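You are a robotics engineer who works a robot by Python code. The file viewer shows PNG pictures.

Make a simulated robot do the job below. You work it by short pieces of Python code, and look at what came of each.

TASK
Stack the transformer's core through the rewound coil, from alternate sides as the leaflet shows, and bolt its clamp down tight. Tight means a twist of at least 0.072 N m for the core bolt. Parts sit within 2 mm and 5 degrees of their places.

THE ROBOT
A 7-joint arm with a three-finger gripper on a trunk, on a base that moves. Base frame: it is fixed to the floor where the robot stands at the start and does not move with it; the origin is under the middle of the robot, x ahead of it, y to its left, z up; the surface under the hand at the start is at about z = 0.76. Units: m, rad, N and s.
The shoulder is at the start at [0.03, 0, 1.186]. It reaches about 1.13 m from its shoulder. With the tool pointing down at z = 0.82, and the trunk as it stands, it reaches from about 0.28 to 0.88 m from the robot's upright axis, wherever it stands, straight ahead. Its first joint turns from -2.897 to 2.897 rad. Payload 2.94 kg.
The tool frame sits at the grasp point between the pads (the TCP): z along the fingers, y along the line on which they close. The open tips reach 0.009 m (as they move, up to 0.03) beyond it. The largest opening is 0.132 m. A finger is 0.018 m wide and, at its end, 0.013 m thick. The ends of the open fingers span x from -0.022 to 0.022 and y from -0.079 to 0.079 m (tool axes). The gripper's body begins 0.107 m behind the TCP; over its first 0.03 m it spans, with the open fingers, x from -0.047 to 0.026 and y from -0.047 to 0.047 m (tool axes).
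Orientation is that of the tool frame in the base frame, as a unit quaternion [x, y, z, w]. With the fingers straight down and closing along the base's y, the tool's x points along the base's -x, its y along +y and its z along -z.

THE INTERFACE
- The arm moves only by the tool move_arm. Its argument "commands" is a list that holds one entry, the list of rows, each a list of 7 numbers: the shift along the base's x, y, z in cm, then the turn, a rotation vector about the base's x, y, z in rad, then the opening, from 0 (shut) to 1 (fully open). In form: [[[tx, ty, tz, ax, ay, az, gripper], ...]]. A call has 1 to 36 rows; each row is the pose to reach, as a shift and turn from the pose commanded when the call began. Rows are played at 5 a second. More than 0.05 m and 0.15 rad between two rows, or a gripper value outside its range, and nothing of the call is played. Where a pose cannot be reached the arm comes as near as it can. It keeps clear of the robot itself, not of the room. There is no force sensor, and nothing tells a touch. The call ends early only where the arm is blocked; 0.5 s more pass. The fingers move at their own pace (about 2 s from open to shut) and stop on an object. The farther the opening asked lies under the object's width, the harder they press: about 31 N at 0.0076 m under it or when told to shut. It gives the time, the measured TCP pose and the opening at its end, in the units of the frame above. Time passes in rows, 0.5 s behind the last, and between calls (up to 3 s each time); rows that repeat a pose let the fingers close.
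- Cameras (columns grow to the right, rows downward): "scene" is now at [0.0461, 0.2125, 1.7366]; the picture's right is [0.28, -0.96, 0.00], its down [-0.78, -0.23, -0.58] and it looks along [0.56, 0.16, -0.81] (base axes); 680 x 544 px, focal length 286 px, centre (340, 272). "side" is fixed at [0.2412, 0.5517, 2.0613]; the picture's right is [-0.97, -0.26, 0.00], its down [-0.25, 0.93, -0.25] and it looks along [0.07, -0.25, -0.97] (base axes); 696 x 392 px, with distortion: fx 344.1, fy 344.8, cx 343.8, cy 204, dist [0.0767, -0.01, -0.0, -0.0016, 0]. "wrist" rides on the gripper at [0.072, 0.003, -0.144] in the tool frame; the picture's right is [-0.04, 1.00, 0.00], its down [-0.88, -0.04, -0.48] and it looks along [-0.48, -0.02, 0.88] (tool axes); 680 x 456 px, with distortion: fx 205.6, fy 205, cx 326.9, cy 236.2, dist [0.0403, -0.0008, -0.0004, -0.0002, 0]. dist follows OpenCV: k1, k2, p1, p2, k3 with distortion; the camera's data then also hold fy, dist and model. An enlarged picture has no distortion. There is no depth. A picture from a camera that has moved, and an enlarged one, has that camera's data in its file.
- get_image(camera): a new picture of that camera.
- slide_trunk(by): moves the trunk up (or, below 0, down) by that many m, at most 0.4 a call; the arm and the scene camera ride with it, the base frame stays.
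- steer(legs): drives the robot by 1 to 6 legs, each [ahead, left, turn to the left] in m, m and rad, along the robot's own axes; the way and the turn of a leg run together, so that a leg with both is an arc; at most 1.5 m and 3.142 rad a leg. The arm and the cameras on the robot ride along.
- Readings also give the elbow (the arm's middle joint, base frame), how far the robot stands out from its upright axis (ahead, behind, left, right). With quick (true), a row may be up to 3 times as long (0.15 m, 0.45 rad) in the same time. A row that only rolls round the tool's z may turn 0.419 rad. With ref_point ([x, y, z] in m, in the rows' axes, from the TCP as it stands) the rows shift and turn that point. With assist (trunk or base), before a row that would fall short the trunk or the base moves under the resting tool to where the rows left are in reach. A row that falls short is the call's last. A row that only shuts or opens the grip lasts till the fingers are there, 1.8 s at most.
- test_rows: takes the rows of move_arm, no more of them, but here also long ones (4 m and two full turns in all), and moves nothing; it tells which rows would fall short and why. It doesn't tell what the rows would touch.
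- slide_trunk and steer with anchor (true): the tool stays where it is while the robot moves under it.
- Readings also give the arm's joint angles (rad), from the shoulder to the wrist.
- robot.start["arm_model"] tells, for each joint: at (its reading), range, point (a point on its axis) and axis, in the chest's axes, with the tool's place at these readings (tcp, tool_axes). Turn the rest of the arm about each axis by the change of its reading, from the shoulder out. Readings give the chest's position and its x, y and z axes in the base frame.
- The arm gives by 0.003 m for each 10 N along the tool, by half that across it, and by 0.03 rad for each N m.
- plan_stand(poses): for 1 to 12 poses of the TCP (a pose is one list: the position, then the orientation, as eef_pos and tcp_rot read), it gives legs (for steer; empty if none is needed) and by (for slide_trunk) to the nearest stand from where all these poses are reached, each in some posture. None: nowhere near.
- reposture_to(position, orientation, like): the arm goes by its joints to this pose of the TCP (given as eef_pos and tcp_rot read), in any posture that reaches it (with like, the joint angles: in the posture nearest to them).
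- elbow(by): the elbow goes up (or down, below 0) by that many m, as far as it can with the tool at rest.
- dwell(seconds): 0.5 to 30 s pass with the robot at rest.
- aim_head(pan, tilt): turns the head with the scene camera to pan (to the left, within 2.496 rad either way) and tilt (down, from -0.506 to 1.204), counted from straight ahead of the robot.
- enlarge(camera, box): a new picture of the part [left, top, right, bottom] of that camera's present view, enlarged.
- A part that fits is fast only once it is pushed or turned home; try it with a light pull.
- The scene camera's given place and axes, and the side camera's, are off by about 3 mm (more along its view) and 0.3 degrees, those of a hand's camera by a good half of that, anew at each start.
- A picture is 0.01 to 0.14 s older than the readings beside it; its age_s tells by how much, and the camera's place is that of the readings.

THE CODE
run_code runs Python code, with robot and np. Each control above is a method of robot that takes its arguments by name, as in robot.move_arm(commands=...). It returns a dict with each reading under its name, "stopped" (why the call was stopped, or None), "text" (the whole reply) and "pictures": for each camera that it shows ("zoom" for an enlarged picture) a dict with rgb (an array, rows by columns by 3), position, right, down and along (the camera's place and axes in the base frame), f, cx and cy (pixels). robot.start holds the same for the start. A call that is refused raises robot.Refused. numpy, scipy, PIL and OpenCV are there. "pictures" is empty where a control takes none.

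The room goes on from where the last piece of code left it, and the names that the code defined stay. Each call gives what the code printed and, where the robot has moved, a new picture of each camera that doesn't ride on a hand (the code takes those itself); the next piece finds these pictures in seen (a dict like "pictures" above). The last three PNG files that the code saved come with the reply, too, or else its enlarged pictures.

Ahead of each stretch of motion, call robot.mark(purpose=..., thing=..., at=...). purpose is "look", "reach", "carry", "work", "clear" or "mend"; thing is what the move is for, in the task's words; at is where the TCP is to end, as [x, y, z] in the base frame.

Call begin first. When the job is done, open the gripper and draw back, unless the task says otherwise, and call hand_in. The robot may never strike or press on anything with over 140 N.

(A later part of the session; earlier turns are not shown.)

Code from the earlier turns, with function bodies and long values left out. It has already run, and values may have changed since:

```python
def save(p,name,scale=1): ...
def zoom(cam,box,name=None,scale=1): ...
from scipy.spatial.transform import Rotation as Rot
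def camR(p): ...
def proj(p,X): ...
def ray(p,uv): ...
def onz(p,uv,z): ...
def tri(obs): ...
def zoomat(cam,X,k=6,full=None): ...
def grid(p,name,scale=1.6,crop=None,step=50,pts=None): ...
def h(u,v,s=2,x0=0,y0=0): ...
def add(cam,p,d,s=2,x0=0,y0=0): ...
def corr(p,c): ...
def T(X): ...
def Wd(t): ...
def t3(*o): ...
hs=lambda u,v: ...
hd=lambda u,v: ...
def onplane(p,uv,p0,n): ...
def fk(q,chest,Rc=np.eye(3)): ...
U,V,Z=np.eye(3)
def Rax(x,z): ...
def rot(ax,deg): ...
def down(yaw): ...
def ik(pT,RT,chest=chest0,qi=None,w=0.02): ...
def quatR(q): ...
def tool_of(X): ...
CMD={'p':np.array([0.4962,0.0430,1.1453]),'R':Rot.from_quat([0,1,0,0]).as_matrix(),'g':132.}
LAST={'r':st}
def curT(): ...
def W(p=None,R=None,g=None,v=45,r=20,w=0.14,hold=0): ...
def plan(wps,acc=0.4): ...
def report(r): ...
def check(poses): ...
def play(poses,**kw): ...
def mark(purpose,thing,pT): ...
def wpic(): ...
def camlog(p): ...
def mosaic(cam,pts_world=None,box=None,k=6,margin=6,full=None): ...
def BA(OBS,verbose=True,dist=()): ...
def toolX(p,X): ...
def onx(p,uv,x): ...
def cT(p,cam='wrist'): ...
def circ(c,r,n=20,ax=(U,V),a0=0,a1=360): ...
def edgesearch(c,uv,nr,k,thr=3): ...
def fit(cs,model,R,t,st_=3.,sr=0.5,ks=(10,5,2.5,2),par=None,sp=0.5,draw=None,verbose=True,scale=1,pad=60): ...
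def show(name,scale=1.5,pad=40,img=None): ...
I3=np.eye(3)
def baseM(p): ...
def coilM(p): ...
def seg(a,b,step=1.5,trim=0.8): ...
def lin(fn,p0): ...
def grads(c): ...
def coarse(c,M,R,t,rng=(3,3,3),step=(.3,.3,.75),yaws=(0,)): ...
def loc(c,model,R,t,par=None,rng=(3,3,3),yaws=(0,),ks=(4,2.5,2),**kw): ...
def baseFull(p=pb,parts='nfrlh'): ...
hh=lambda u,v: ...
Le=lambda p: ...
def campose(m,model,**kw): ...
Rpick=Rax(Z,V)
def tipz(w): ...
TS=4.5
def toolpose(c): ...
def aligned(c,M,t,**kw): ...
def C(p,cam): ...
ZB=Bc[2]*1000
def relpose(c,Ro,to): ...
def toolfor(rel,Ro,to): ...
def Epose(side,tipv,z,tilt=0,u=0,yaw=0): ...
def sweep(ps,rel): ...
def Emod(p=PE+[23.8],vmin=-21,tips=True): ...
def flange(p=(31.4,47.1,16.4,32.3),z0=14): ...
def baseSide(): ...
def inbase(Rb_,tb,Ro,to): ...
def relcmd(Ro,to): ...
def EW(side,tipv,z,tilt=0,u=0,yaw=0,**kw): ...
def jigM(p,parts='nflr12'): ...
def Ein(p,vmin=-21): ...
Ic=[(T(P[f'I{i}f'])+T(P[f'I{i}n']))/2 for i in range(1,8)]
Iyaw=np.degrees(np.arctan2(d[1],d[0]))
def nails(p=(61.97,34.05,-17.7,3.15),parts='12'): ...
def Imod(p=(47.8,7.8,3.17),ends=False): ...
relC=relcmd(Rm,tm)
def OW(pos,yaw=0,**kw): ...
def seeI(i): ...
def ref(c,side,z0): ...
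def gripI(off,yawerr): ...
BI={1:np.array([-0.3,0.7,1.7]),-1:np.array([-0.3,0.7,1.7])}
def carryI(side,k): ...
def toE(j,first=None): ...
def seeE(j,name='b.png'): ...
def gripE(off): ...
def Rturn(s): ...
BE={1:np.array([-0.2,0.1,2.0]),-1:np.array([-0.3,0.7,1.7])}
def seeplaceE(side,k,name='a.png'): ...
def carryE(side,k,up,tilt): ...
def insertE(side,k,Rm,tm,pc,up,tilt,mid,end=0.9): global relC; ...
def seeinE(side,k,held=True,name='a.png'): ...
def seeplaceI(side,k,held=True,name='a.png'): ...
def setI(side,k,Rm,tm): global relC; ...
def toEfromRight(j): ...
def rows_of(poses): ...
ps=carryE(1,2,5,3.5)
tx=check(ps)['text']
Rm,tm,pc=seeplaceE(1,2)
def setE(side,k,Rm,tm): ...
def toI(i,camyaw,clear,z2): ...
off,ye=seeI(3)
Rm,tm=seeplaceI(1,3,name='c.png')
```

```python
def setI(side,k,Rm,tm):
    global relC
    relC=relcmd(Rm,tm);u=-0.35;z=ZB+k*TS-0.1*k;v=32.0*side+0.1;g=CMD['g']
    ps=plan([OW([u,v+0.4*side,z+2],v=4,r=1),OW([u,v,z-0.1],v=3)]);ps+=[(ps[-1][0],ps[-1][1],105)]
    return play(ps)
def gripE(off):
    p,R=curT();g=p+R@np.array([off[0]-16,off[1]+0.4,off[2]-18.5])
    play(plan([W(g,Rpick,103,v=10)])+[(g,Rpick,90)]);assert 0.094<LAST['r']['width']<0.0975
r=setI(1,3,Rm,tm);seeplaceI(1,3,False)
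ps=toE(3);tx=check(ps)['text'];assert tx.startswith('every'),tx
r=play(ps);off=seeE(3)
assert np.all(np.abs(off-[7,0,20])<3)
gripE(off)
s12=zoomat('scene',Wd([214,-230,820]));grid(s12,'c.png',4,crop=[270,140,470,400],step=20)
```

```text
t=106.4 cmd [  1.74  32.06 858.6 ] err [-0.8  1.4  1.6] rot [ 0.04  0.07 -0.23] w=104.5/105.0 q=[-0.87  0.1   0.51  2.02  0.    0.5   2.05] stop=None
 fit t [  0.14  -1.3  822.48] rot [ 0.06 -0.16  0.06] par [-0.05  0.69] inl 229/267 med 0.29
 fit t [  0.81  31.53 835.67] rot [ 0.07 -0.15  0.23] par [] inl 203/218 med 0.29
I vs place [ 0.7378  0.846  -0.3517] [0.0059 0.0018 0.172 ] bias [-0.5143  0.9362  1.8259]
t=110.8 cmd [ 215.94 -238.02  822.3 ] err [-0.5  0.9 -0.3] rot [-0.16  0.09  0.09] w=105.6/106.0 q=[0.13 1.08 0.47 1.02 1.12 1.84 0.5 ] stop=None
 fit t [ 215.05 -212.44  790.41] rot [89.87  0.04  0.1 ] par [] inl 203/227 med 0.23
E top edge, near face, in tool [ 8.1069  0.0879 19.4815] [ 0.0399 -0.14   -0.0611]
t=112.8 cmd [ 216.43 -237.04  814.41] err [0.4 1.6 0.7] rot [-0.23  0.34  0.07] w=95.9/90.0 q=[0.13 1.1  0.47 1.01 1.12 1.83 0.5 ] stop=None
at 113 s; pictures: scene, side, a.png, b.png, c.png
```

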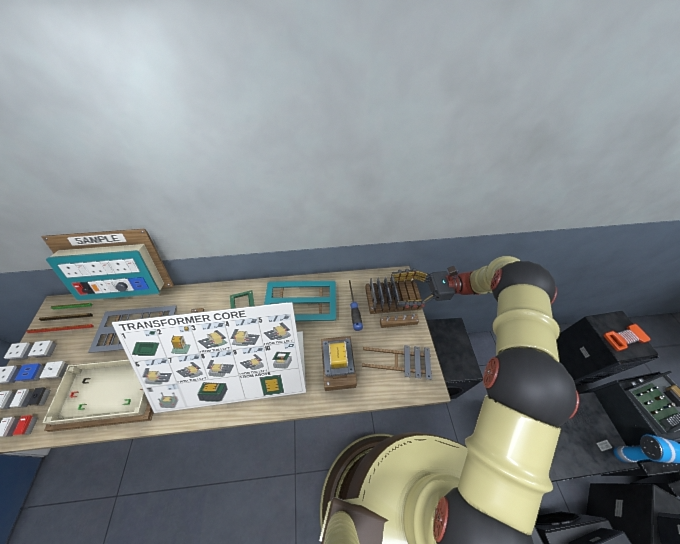

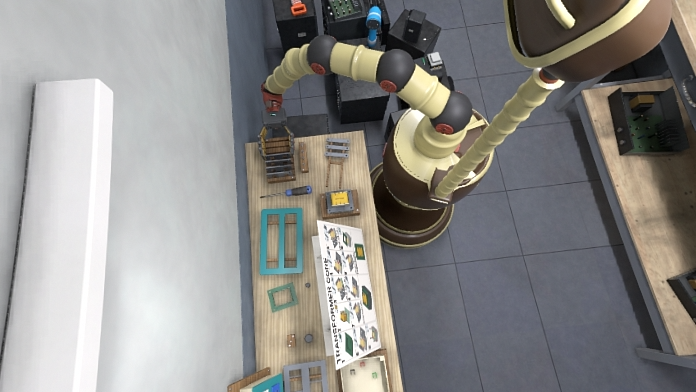

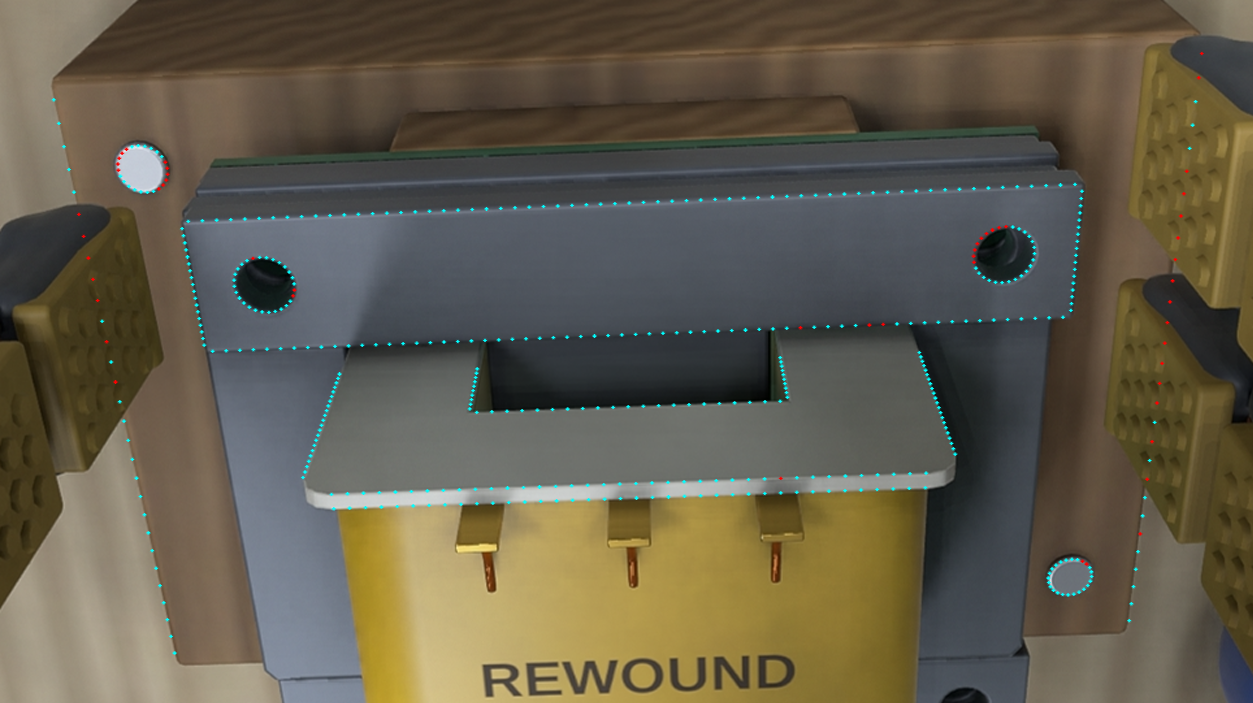

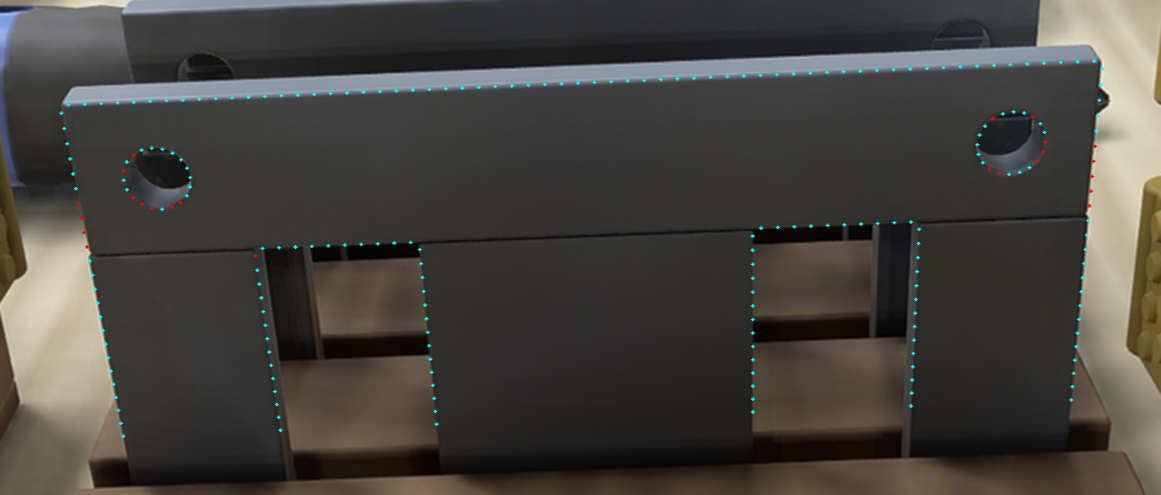

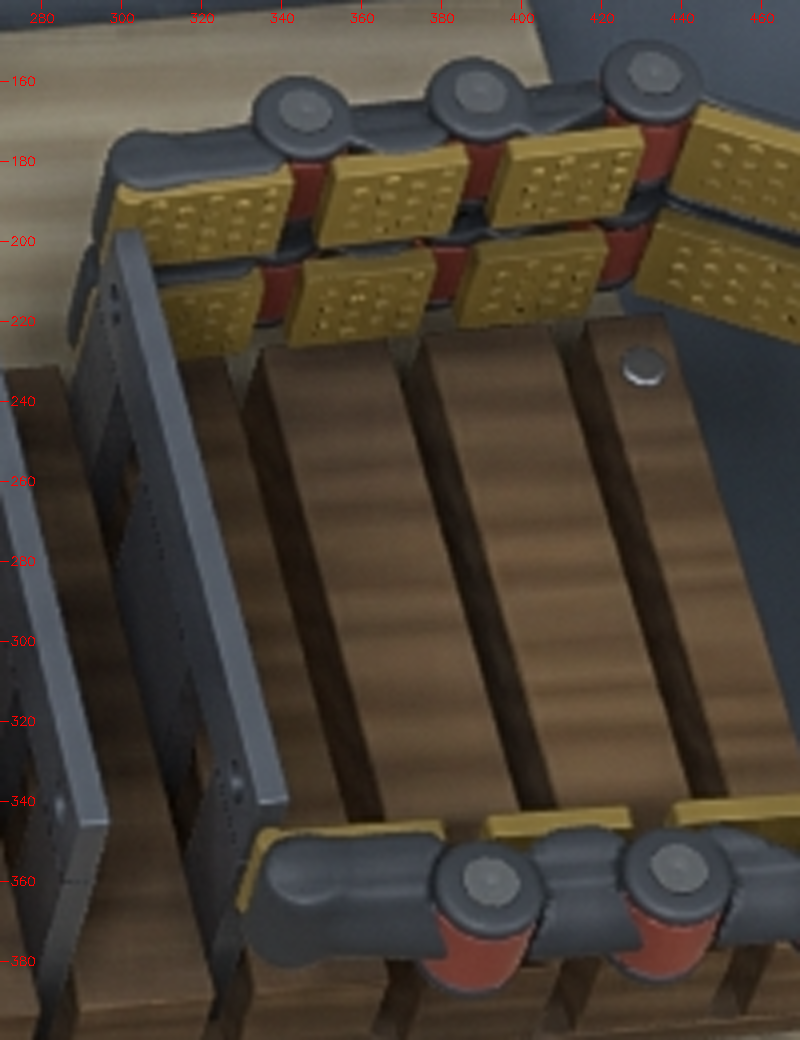

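```python
ps=carryE(-1,3,4.5,1.5);tx=check(ps)['text'];assert tx.startswith('every'),tx
r=play(ps);Rm,tm,pc=seeplaceE(-1,3)
tipo=tm+Rm@[0,-24,0]-[0,0,ZB+3*TS]
assert abs(tipo[0])<2.5 and -30<tipo[1]<-25.5 and 2<tipo[2]<7
r=insertE(-1,3,Rm,tm,pc,4,1.5,2.5);Rm,tm=seeinE(-1,3,name='b.png')
```

```text
t=119.5 cmd [  1.85 -75.91 864.32] err [-0.5  2.   1.7] rot [ 0.1   0.02 -0.26] w=95.9/90.0 q=[-0.64 -0.21  0.88  1.89 -0.04  0.59 -1.27] stop=None
 fit t [  1.26   1.02 822.57] rot [-0.03  0.17  0.07] par [-0.17 -0.22] inl 202/231 med 0.26
 fit t [  1.31 -49.92 840.97] rot [  0.34   1.75 179.78] par [] inl 318/352 med 0.34
 E in tool [15.9314 -0.483  19.7368] [-0.0969 -0.3843 -0.1441]
tips [  0.0595 -26.9523   4.417 ] rot [-1.0808  0.0514 -0.2872] coil [-0.1688 -0.2159] bias [-2.4824  1.4797  1.8969]
t=121.6 cmd [  2.02 -25.67 859.87] err [-1.3  1.6  2.9] rot [-0.02 -0.11 -0.14] w=95.9/90.0 q=[-0.75 -0.18  0.88  1.86 -0.01  0.58 -1.2 ] stop=None
 fit t [  0.67   0.43 823.14] rot [0.01 0.08 0.1 ] par [ 0.05 -0.05] inl 224/263 med 0.34
 fit t [  1.1   -0.45 838.02] rot [   0.43   -0.7  -179.76] par [] inl 182/211 med 0.25
 E in tool [16.1322 -0.4125 19.3285]
E vs place [ 0.4063 -0.8747  1.38  ] rot [-0.4583 -0.3516  0.1438] coil [ 0.0451 -0.049 ] bias [-2.0603  1.0958  2.3143]
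at 122 s; pictures: scene, side, a.png, b.png
```

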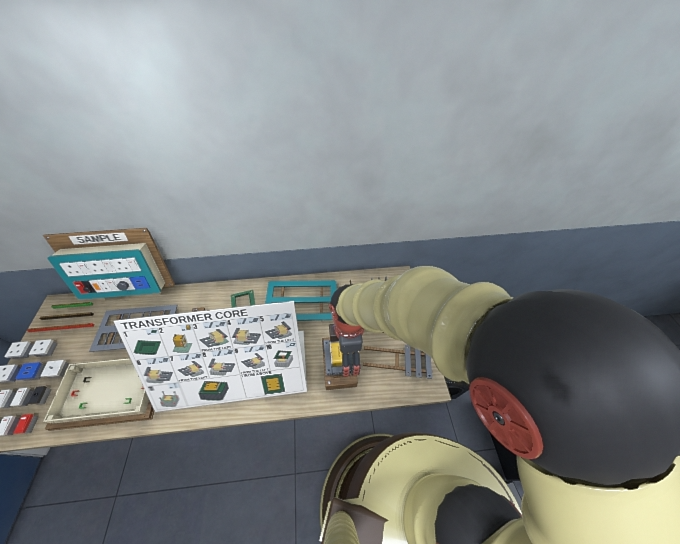

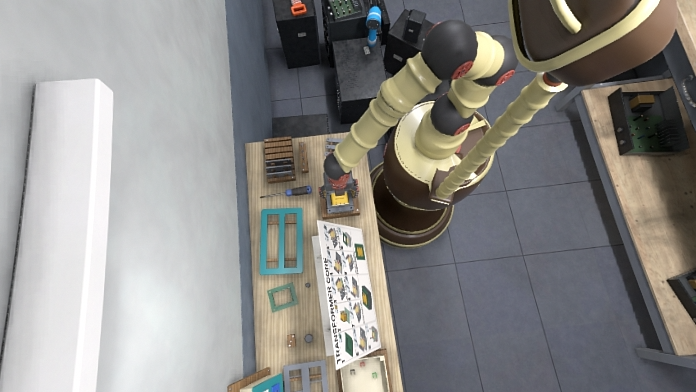

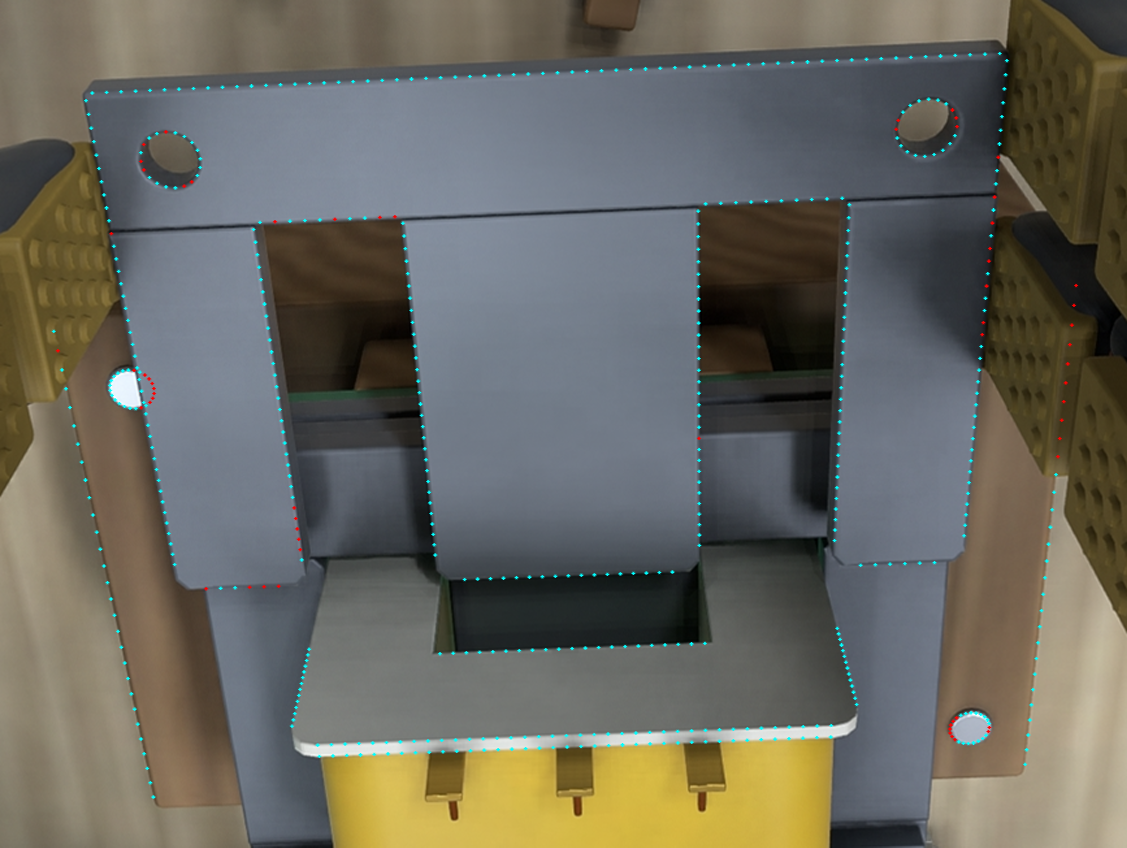

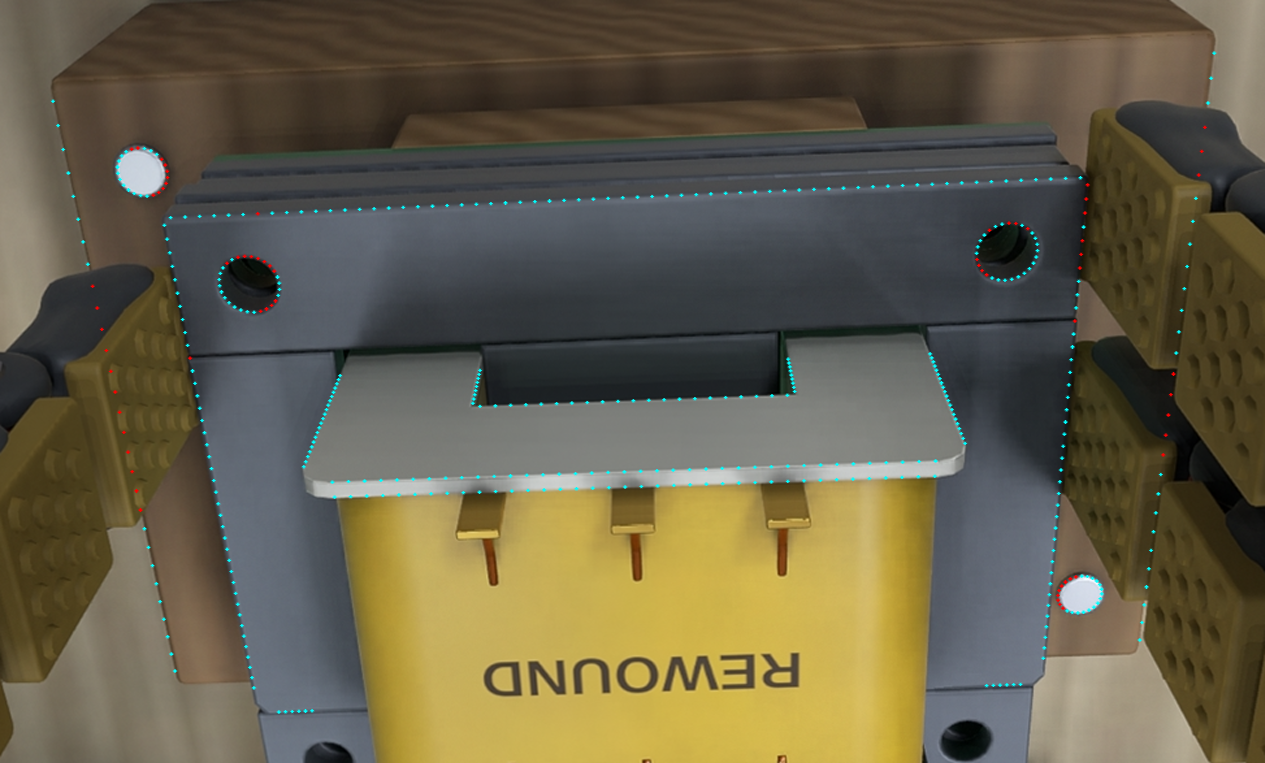

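```python
r=setE(-1,3,Rm,tm);seeinE(-1,3,False)
r=play(toI(4,90,882,860));off,ye=seeI(4)
assert np.all(np.abs(off-[0,0,28])<3.5)
def carryI(side,k):
    Rh=rot(Z,.25)@down(-90*side);hp=np.array([0,34.6*side,ZB+k*TS+2.0+TS+19.4])+Rh@[0,.45,0]-BI[side];p,R=curT()
    mark('carry','I sheet',hp-[0,2.6*side,2])
    if side>0: wp=[W([p[0],p[1]+5,880],v=35,r=35),W([2,-45,918],Rh,r=25),W([hp[0],hp[1]+2.2,918],r=22,v=35),W(hp+[0,.5,8],v=20,r=2),W(hp,v=4)]
    else: wp=[W([p[0],p[1]+5,max(850,hp[2]-5)],v=35,r=35),W(hp+[0,-20,14],Rh,r=12),W(hp+[0,-1,6],v=12,r=3),W(hp,v=4)]
    return plan(wp)
def setI(side,k,Rm,tm):
    p,R=curT();d=tm-[0,32*side,ZB+k*TS-0.1*k];yaw=Rot.from_matrix(Rm).as_rotvec(degrees=True)[2];g=CMD['g']
    q=p+[-0.4-d[0],-d[1]+0.1-0.1*side,-d[2]-0.1];Rq=rot(Z,-yaw*.6)@R
    return play([(np.array([q[0],(p[1]+q[1])/2,p[2]-.4]),Rq,g),(np.array([q[0],q[1],(p[2]+q[2])/2]),Rq,g),(q,Rq,g),(q,Rq,105)])
gripI(off,ye);r=play(carryI(-1,4));Rm,tm=seeplaceI(-1,4,name='c.png')
```

```text
t=122.6 cmd [  1.36 -24.9  858.2 ] err [-1.8  0.3  2.7] rot [-0.18 -0.08 -0.23] w=105.1/105.0 q=[-0.76 -0.17  0.88  1.85 -0.02  0.58 -1.19] stop=None
 fit t [  0.45  -0.11 824.13] rot [0.   0.05 0.16] par [0.02 0.04] inl 213/263 med 0.36
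 fit t [  0.07   0.14 837.51] rot [  -0.06   -0.   -179.8 ] par [] inl 177/211 med 0.27
E vs place [-0.3949  0.2501 -0.1212] rot [-0.0019 -0.011   0.0482] coil [0.0215 0.0366] bias [-1.9102  1.4026  2.3949]
t=124.9 cmd [  -9.86 -210.51  800.26] err [-1.5  1.5  1.7] rot [ 0.05 -0.1  -0.13] w=105.1/105.0 q=[-0.27 -0.15  0.96  1.91  0.    0.41 -1.48] stop=None
 fit t [ -10.93 -210.29  768.44] rot [  0.05   0.   -12.26] par [] inl 207/218 med 0.23
I top centre in tool [ 0.6882 -0.6515 28.0221] yaw 0.19302921161645173
t=126.4 cmd [  -9.76 -211.24  791.54] err [-1.7  1.5  2.7] rot [-0.15 -0.21  0.04] w=95.9/91.0 q=[-0.27 -0.13  0.98  1.9  -0.    0.39 -1.47] stop=None
t=128.9 cmd [  1.65 -35.45 865.07] err [-1.7  2.3  1.6] rot [-0.16  0.03 -0.04] w=95.9/91.0 q=[-0.72 -0.17  0.84  1.88 -0.    0.58 -1.23] stop=None
 fit t [ -0.29   1.38 823.69] rot [0.01 0.06 0.13] par [0.2  0.01] inl 179/223 med 0.35
 fit t [ -0.23 -33.54 843.34] rot [-0.02  0.03  0.56] par [] inl 147/218 med 0.52
 I in tool [ 0.5937 -0.4768 19.3668]
I vs place [-0.0447 -2.9175  1.66  ] [-0.0305 -0.0325  0.4287] bias [-2.1837  1.1588  1.7252]
at 129 s; pictures: scene, side, a.png, b.png, c.png
```

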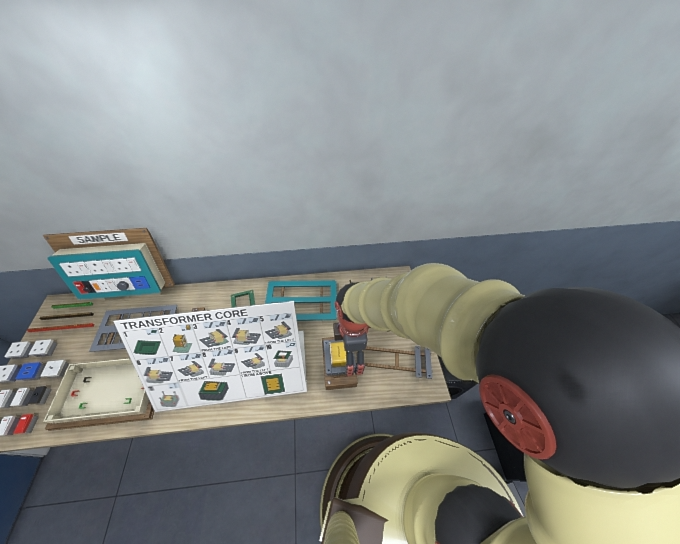

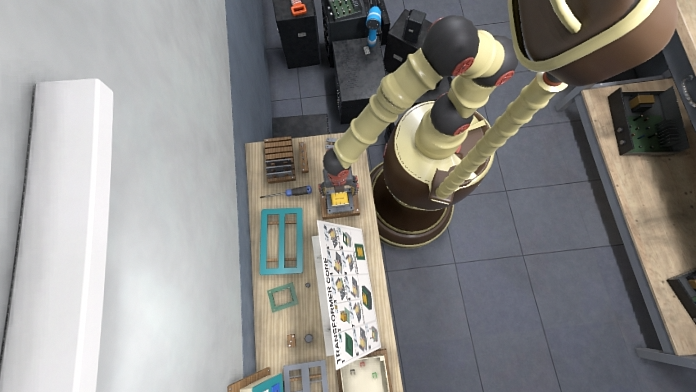

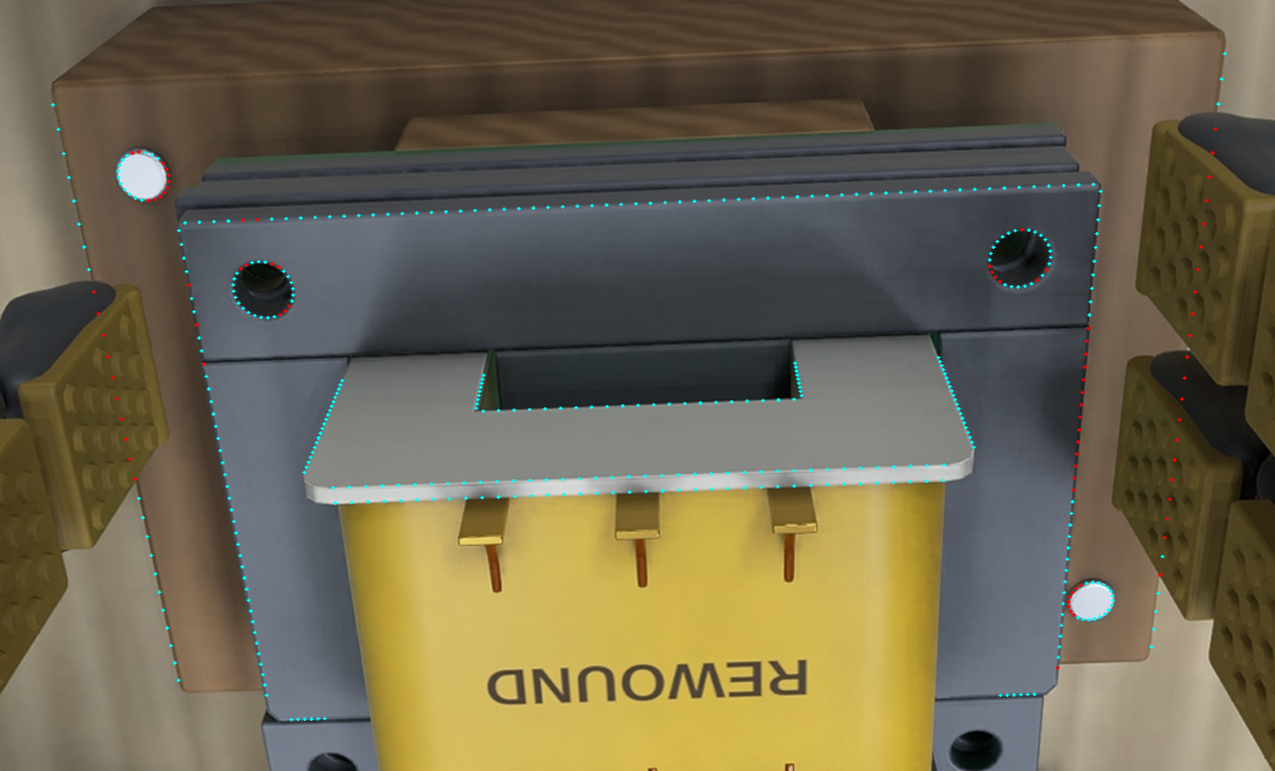

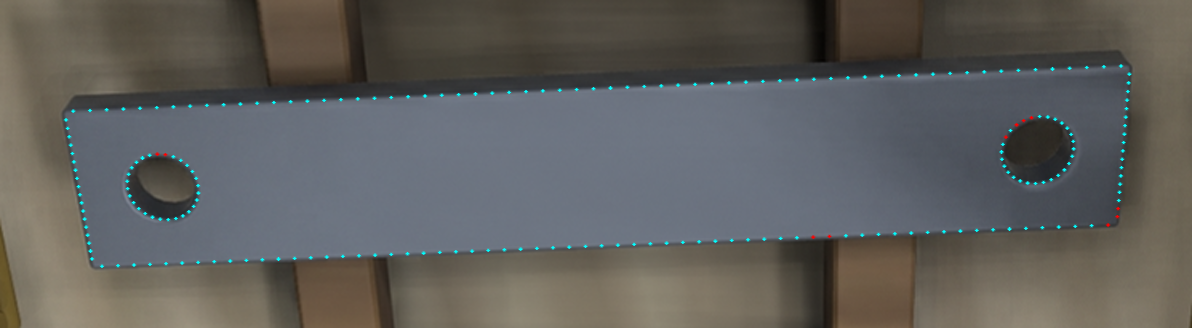

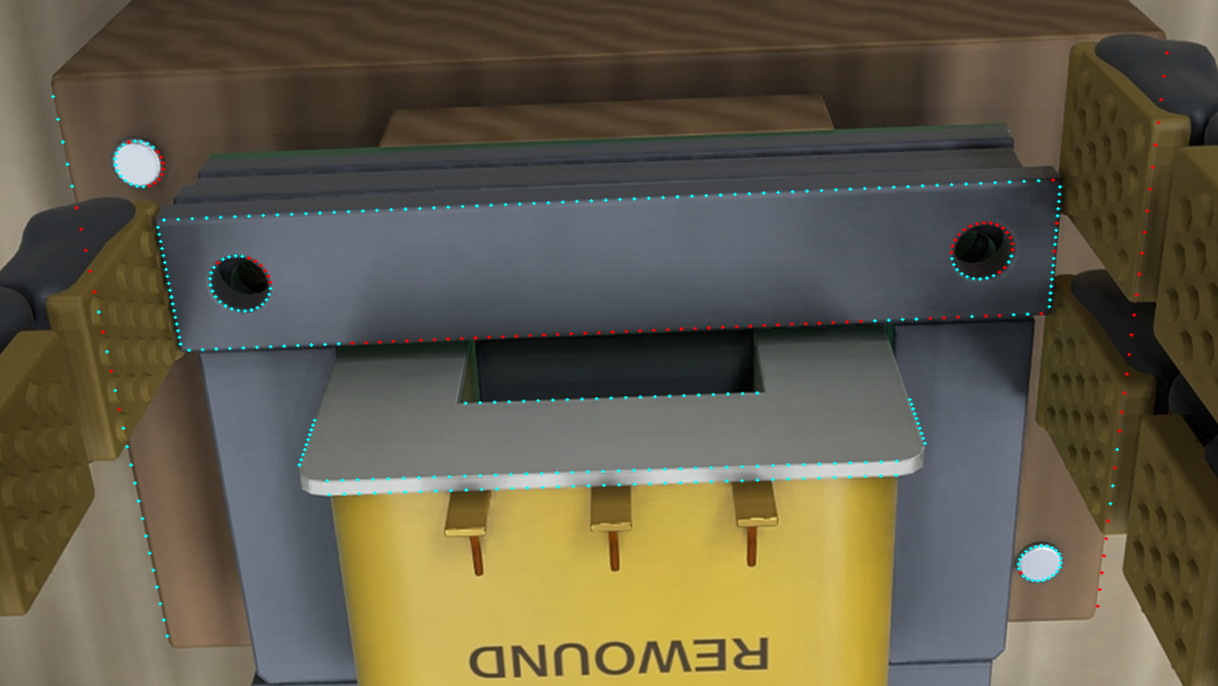

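```python
r=setI(-1,4,Rm,tm);seeplaceI(-1,4,False)
ps=toEfromRight(4);tx=check(ps)['text'];assert tx.startswith('every'),tx
r=play(ps);off=seeE(4)
assert np.all(np.abs(off-[7,0,20])<3)
gripE(off)
BE[1]=np.array([-0.4,0.5,2.3])
ps=carryE(1,4,3.5,2);tx=check(ps)['text'];assert tx.startswith('every'),tx
r=play(ps);Rm,tm,pc=seeplaceE(1,4,'c.png')
```

```text
t=130.2 cmd [  1.29 -32.33 862.91] err [-1.   1.3  1.7] rot [-0.22  0.13 -0.26] w=104.6/105.0 q=[-0.73 -0.16  0.84  1.88 -0.    0.58 -1.22] stop=None
 fit t [  1.46   0.65 823.13] rot [0.01 0.12 0.06] par [-0.03  0.08] inl 209/249 med 0.32
 fit t [  1.45 -31.15 840.95] rot [0.01 0.12 0.23] par [] inl 175/218 med 0.36
I vs place [-0.0903  0.2018 -0.1749] [0.0046 0.0018 0.1686] bias [-1.6623  1.5529  2.4388]
t=136.6 cmd [ 215.94 -213.02  822.3 ] err [-0.9  0.6  1.2] rot [0.02 0.11 0.25] w=105.6/106.0 q=[0.1  1.07 0.47 1.08 1.14 1.81 0.47] stop=None
 fit t [ 215.7  -187.65  789.17] rot [89.88 -0.02 -0.05] par [] inl 205/227 med 0.23
E top edge, near face, in tool [ 7.5473  0.1107 20.1746] [-0.0978 -0.1907 -0.2177]
t=138.0 cmd [ 216.45 -211.35  813.85] err [-0.4 -0.4  1.2] rot [-0.07  0.25  0.25] w=96.1/90.0 q=[0.1  1.08 0.47 1.06 1.14 1.81 0.47] stop=None
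t=142.3 cmd [  0.9   74.43 868.13] err [0.1 2.6 2.2] rot [-0.09  0.04  0.15] w=96.1/90.0 q=[-0.94  0.11  0.5   1.98  0.06  0.53  2.08] stop=None
 fit t [ -1.54  -1.19 822.6 ] rot [ 0.02 -0.11  0.14] par [0.25 0.81] inl 193/223 med 0.23
 fit t [ -1.42  50.82 845.36] rot [ 1.68 -0.05  0.32] par [] inl 247/352 med 0.35
 E in tool [15.0009 -0.6144 19.1664] [-0.1909 -0.216  -0.2552]
tips [ 0.3662 28.0321  4.0423] rot [1.6601 0.0583 0.1817] coil [0.2483 0.8128] bias [-0.055   1.8261  2.2021]
at 142 s; pictures: scene, side, a.png, b.png, c.png
```

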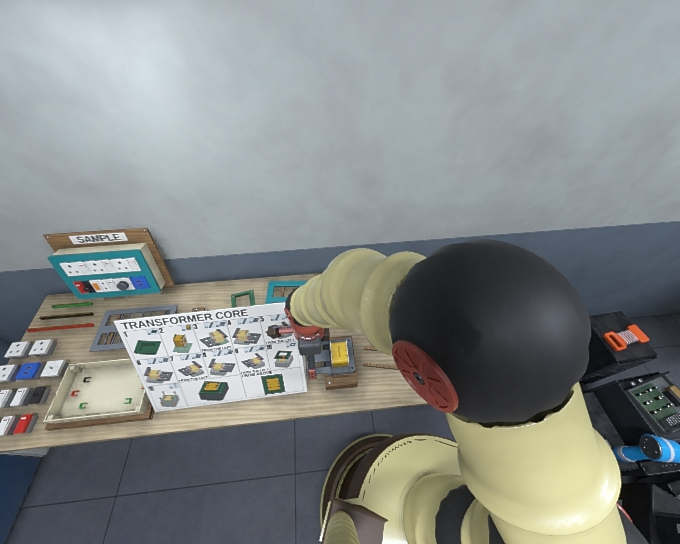

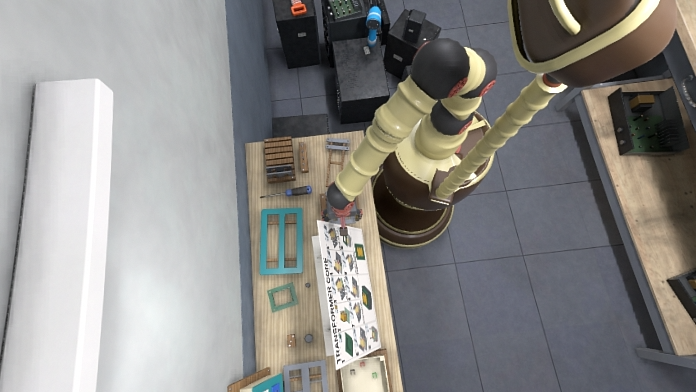

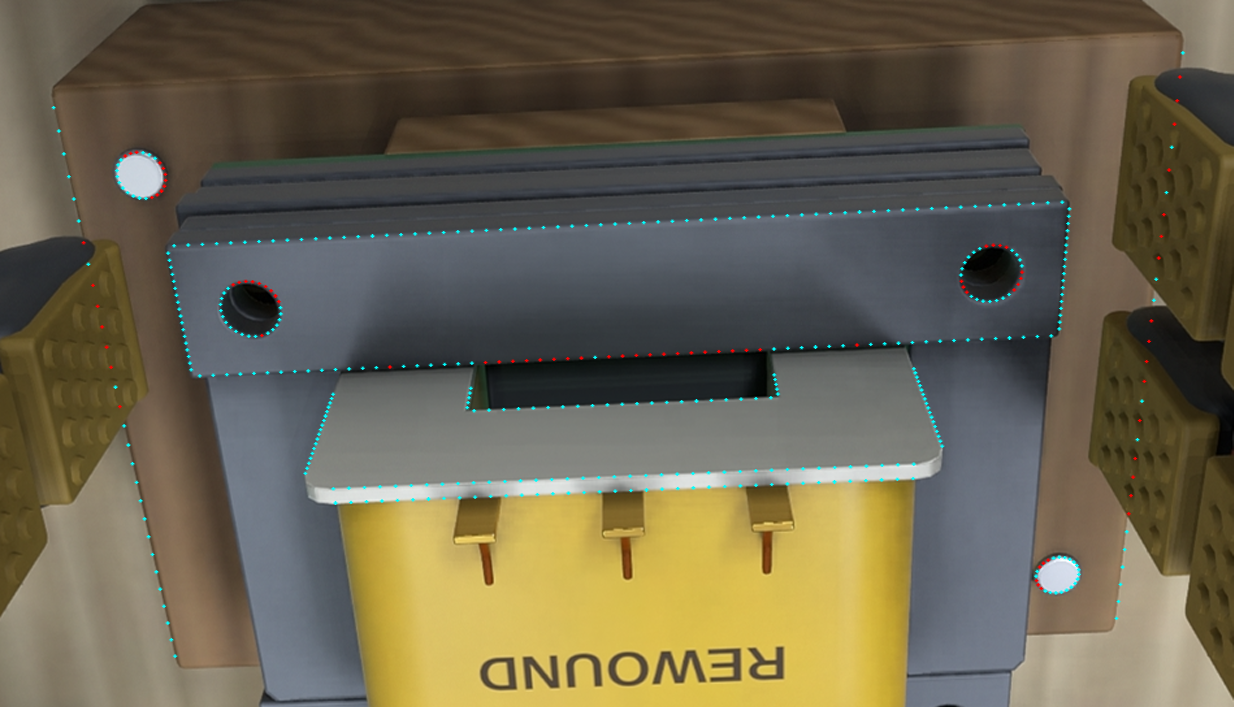

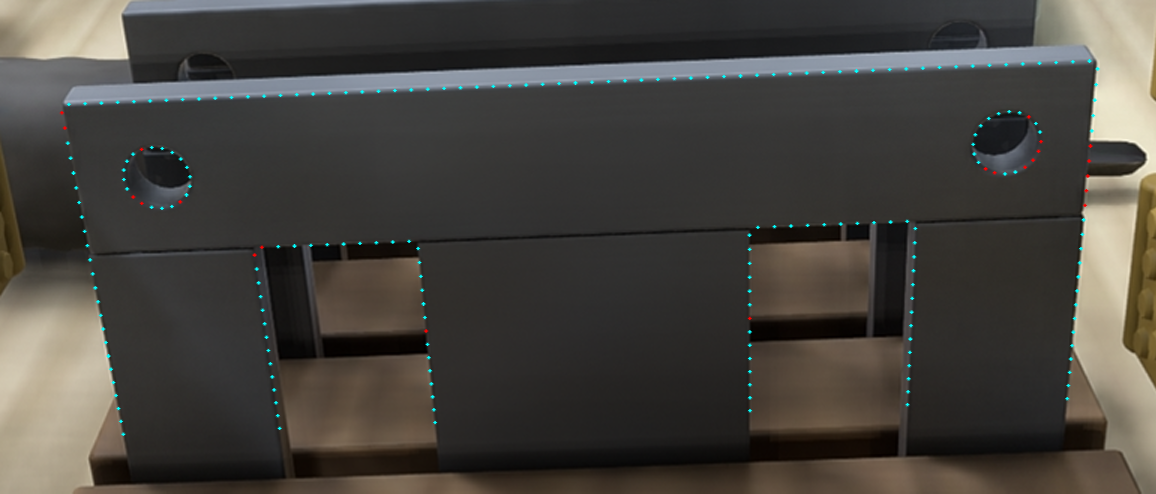

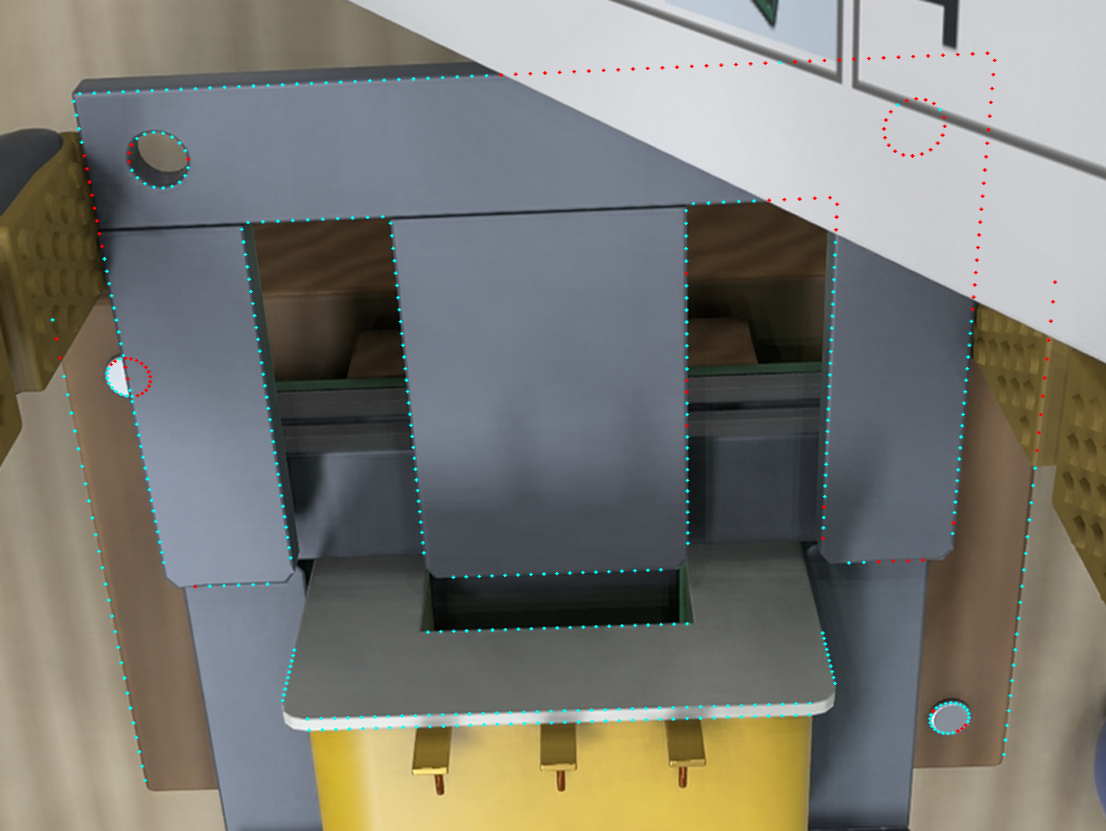

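```python
pc[0]=0.1
r=insertE(1,4,Rm,tm,pc,3.5,1.5,2.5);Rm,tm=seeinE(1,4)
assert np.all(np.abs(tm-[0,0,ZB+4*TS+.9])<1.7)
r=setE(1,4,Rm,tm);seeinE(1,4,False,'a.png')
r=play(toI(5,-90,910,875));off,ye=seeI(5)
assert np.all(np.abs(off-[0,0,28])<3.5)
BI[1]=np.array([-0.9,0.8,1.8])
gripI(off,ye);r=play(carryI(1,5));Rm,tm=seeplaceI(1,5,name='c.png')
```

```text
t=144.4 cmd [  0.66  23.34 863.63] err [-0.4  1.9  2. ] rot [-0.24  0.13  0.08] w=96.1/90.0 q=[-0.86  0.08  0.52  2.03  0.    0.52  2.04] stop=None
 fit t [ -0.41  -1.1  824.1 ] rot [-0.08 -0.11  0.1 ] par [0.08 0.65] inl 198/245 med 0.29
 fit t [ -0.86  -1.1  842.25] rot [0.3  0.17 0.06] par [] inl 193/211 med 0.23
 E in tool [15.0703 -0.51   19.0674]
E vs place [-0.417  -0.0206  0.1504] rot [ 0.3706  0.2795 -0.0407] coil [0.0816 0.6511] bias [-0.4635  1.4717  1.5616]
t=145.4 cmd [  0.83  23.46 863.23] err [-0.3  2.2  2.1] rot [-0.31  0.22  0.08] w=104.8/105.0 q=[-0.86  0.08  0.51  2.02  0.    0.52  2.04] stop=None
 fit t [ -0.09  -2.17 822.84] rot [-0.05 -0.07  0.17] par [-0.09  0.71] inl 208/245 med 0.24
 fit t [ -0.64  -2.25 840.27] rot [-0.05 -0.06  0.15] par [] inl 197/211 med 0.18
E vs place [-0.5236 -0.0972 -0.5698] rot [ 0.0029  0.0023 -0.0194] coil [-0.0862  0.706 ] bias [-0.5317  1.8583  1.7288]
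t=148.2 cmd [ -17.21 -240.51  800.4 ] err [0.6 2.7 2.2] rot [-0.06  0.36 -0.29] w=104.8/105.0 q=[-0.19  0.08  0.64  2.1   0.    0.32  1.59] stop=None
 fit t [ -20.11 -240.47  770.19] rot [ -0.04   0.02 -12.43] par [] inl 209/218 med 0.15
I top centre in tool [-1.0347 -0.9699 27.6288] yaw 0.14286729319569738
t=149.9 cmd [ -17.99 -241.4   792.07] err [-2.   1.6  1.2] rot [-0.21  0.15 -0.13] w=95.9/91.0 q=[-0.19  0.09  0.65  2.1  -0.01  0.29  1.6 ] stop=None
t=153.3 cmd [  1.35  33.8  869.87] err [-1.3  2.1  2.1] rot [-0.1   0.35 -0.04] w=95.9/91.0 q=[-0.88  0.07  0.53  2.    0.    0.55  2.06] stop=None
 fit t [ -0.49   0.64 823.4 ] rot [ 0.19 -0.04  0.09] par [0.11 0.86] inl 173/213 med 0.28
 fit t [ -0.51  36.27 847.42] rot [-0.08  0.4   0.21] par [] inl 190/218 med 0.28
 I in tool [ 0.5286 -0.4984 19.4727]
I vs place [0.0463 3.7092 1.3943] [-0.2707  0.4335  0.1167] bias [-0.624   1.5026  1.2659]
at 153 s; pictures: scene, side, a.png, b.png, c.png
```

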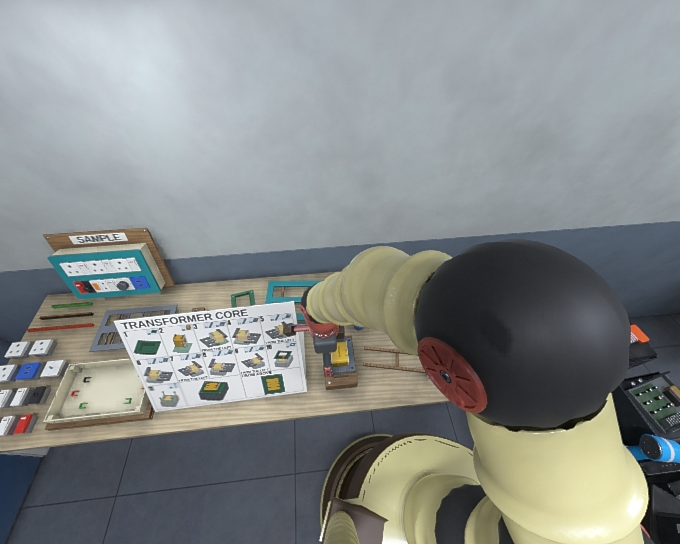

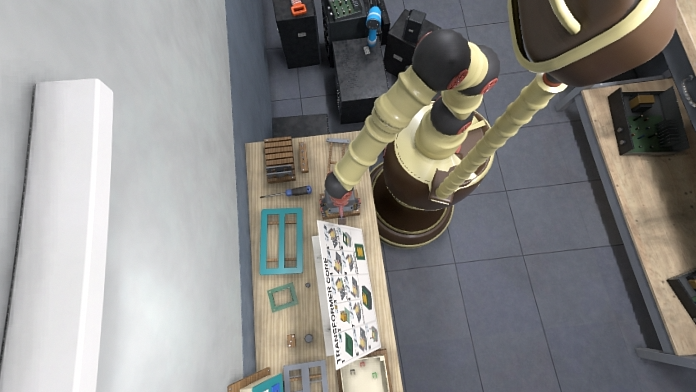

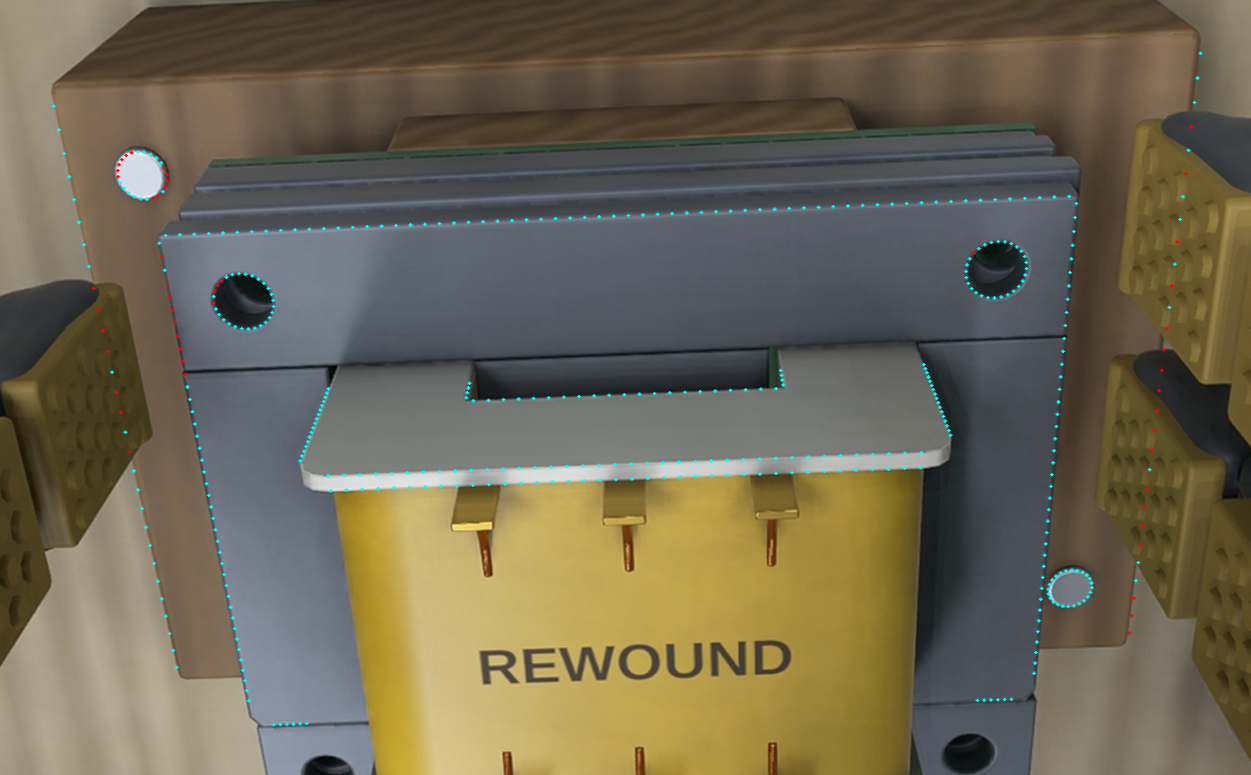

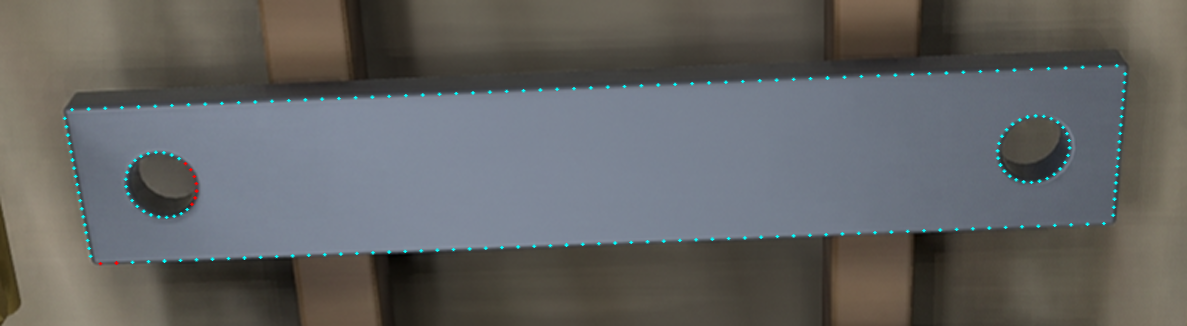

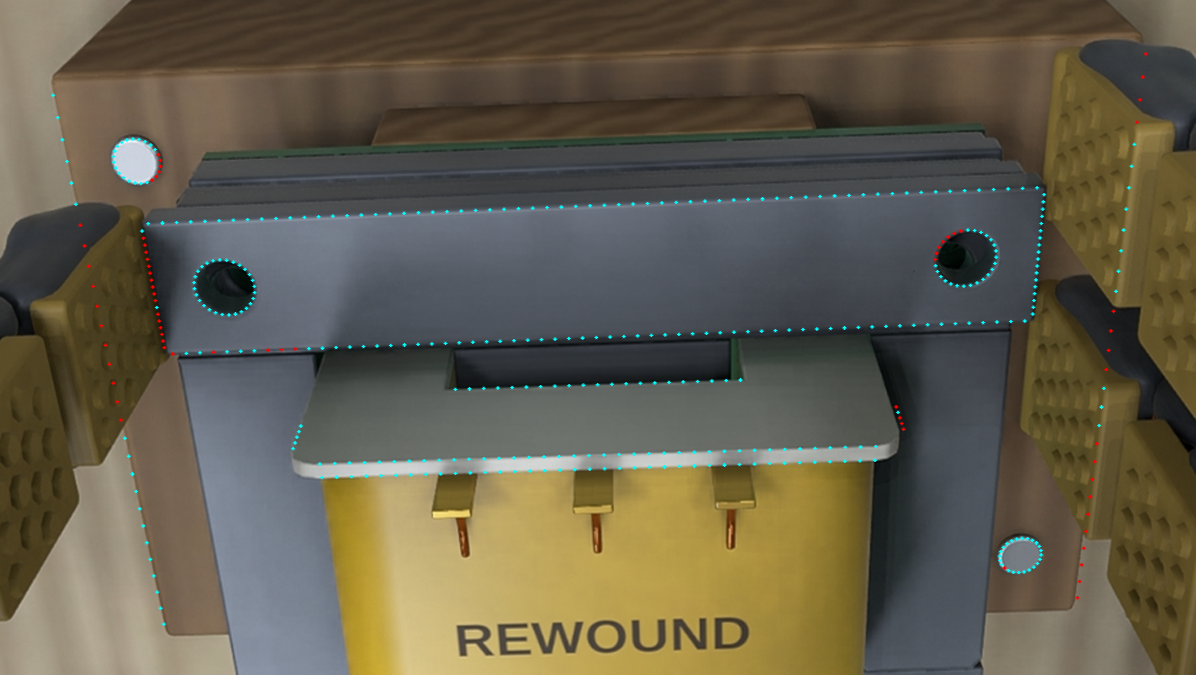

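```python
r=setI(1,5,Rm,tm);seeplaceI(1,5,False)
ps=toE(5);tx=check(ps)['text'];assert tx.startswith('every'),tx
r=play(ps);off=seeE(5)
assert np.all(np.abs(off-[7,0,20])<3)
gripE(off)
BE[-1]=np.array([-2.3,1.5,2.0])
ps=carryE(-1,5,2.8,1);tx=check(ps)['text'];assert tx.startswith('every'),tx
r=play(ps);Rm,tm,pc=seeplaceE(-1,5,'c.png')
```

```text
t=154.5 cmd [  0.9   30.09 867.87] err [-0.3  1.2  1.2] rot [-0.13  0.19 -0.03] w=104.4/105.0 q=[-0.87  0.07  0.53  2.    0.    0.54  2.05] stop=None
 fit t [ -1.02  -1.09 822.12] rot [ 0.06 -0.1   0.13] par [-0.01  0.65] inl 190/229 med 0.29
 fit t [ -1.58  30.7  843.87] rot [ 0.06 -0.1   0.21] par [] inl 195/218 med 0.20
I vs place [-0.4456 -0.1856 -0.7816] [ 0.0032 -0.0014  0.0722] bias [-0.5413  0.9569  1.4288]
t=158.2 cmd [ 215.94 -188.02  822.3 ] err [-0.7  1.1  1.2] rot [-0.29 -0.    0.18] w=105.8/106.0 q=[0.07 1.01 0.55 1.06 1.17 1.78 0.46] stop=None
 fit t [ 213.91 -162.61  790.67] rot [89.91  0.    0.1 ] par [] inl 204/227 med 0.21
E top edge, near face, in tool [ 6.8574  0.475  19.5362] [ 0.1057 -0.0149 -0.0954]
t=159.4 cmd [ 216.81 -186.98  813.16] err [-1.   1.2  0.4] rot [-0.29 -0.   -0.04] w=96.0/90.0 q=[0.07 1.03 0.55 1.05 1.17 1.78 0.46] stop=None
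t=166.1 cmd [  1.8  -76.87 871.4 ] err [-0.4  2.1  0.8] rot [ 0.08 -0.07 -0.2 ] w=96.0/90.0 q=[-0.64 -0.25  0.91  1.87 -0.03  0.61 -1.29] stop=None
 fit t [  1.42   1.2  823.35] rot [-0.03  0.08  0.08] par [-0.12 -0.19] inl 177/213 med 0.24
 fit t [  1.68 -49.83 847.9 ] rot [  0.1    1.38 179.65] par [] inl 328/352 med 0.34
 E in tool [15.7668 -0.4481 20.3964] [-0.1113 -0.1446  0.0186]
tips [  0.3225 -27.042    1.6762] rot [-0.8518 -0.0191 -0.4291] coil [-0.1245 -0.1883] bias [-2.3364  2.0283  1.61  ]
at 166 s; pictures: scene, side, a.png, b.png, c.png
```

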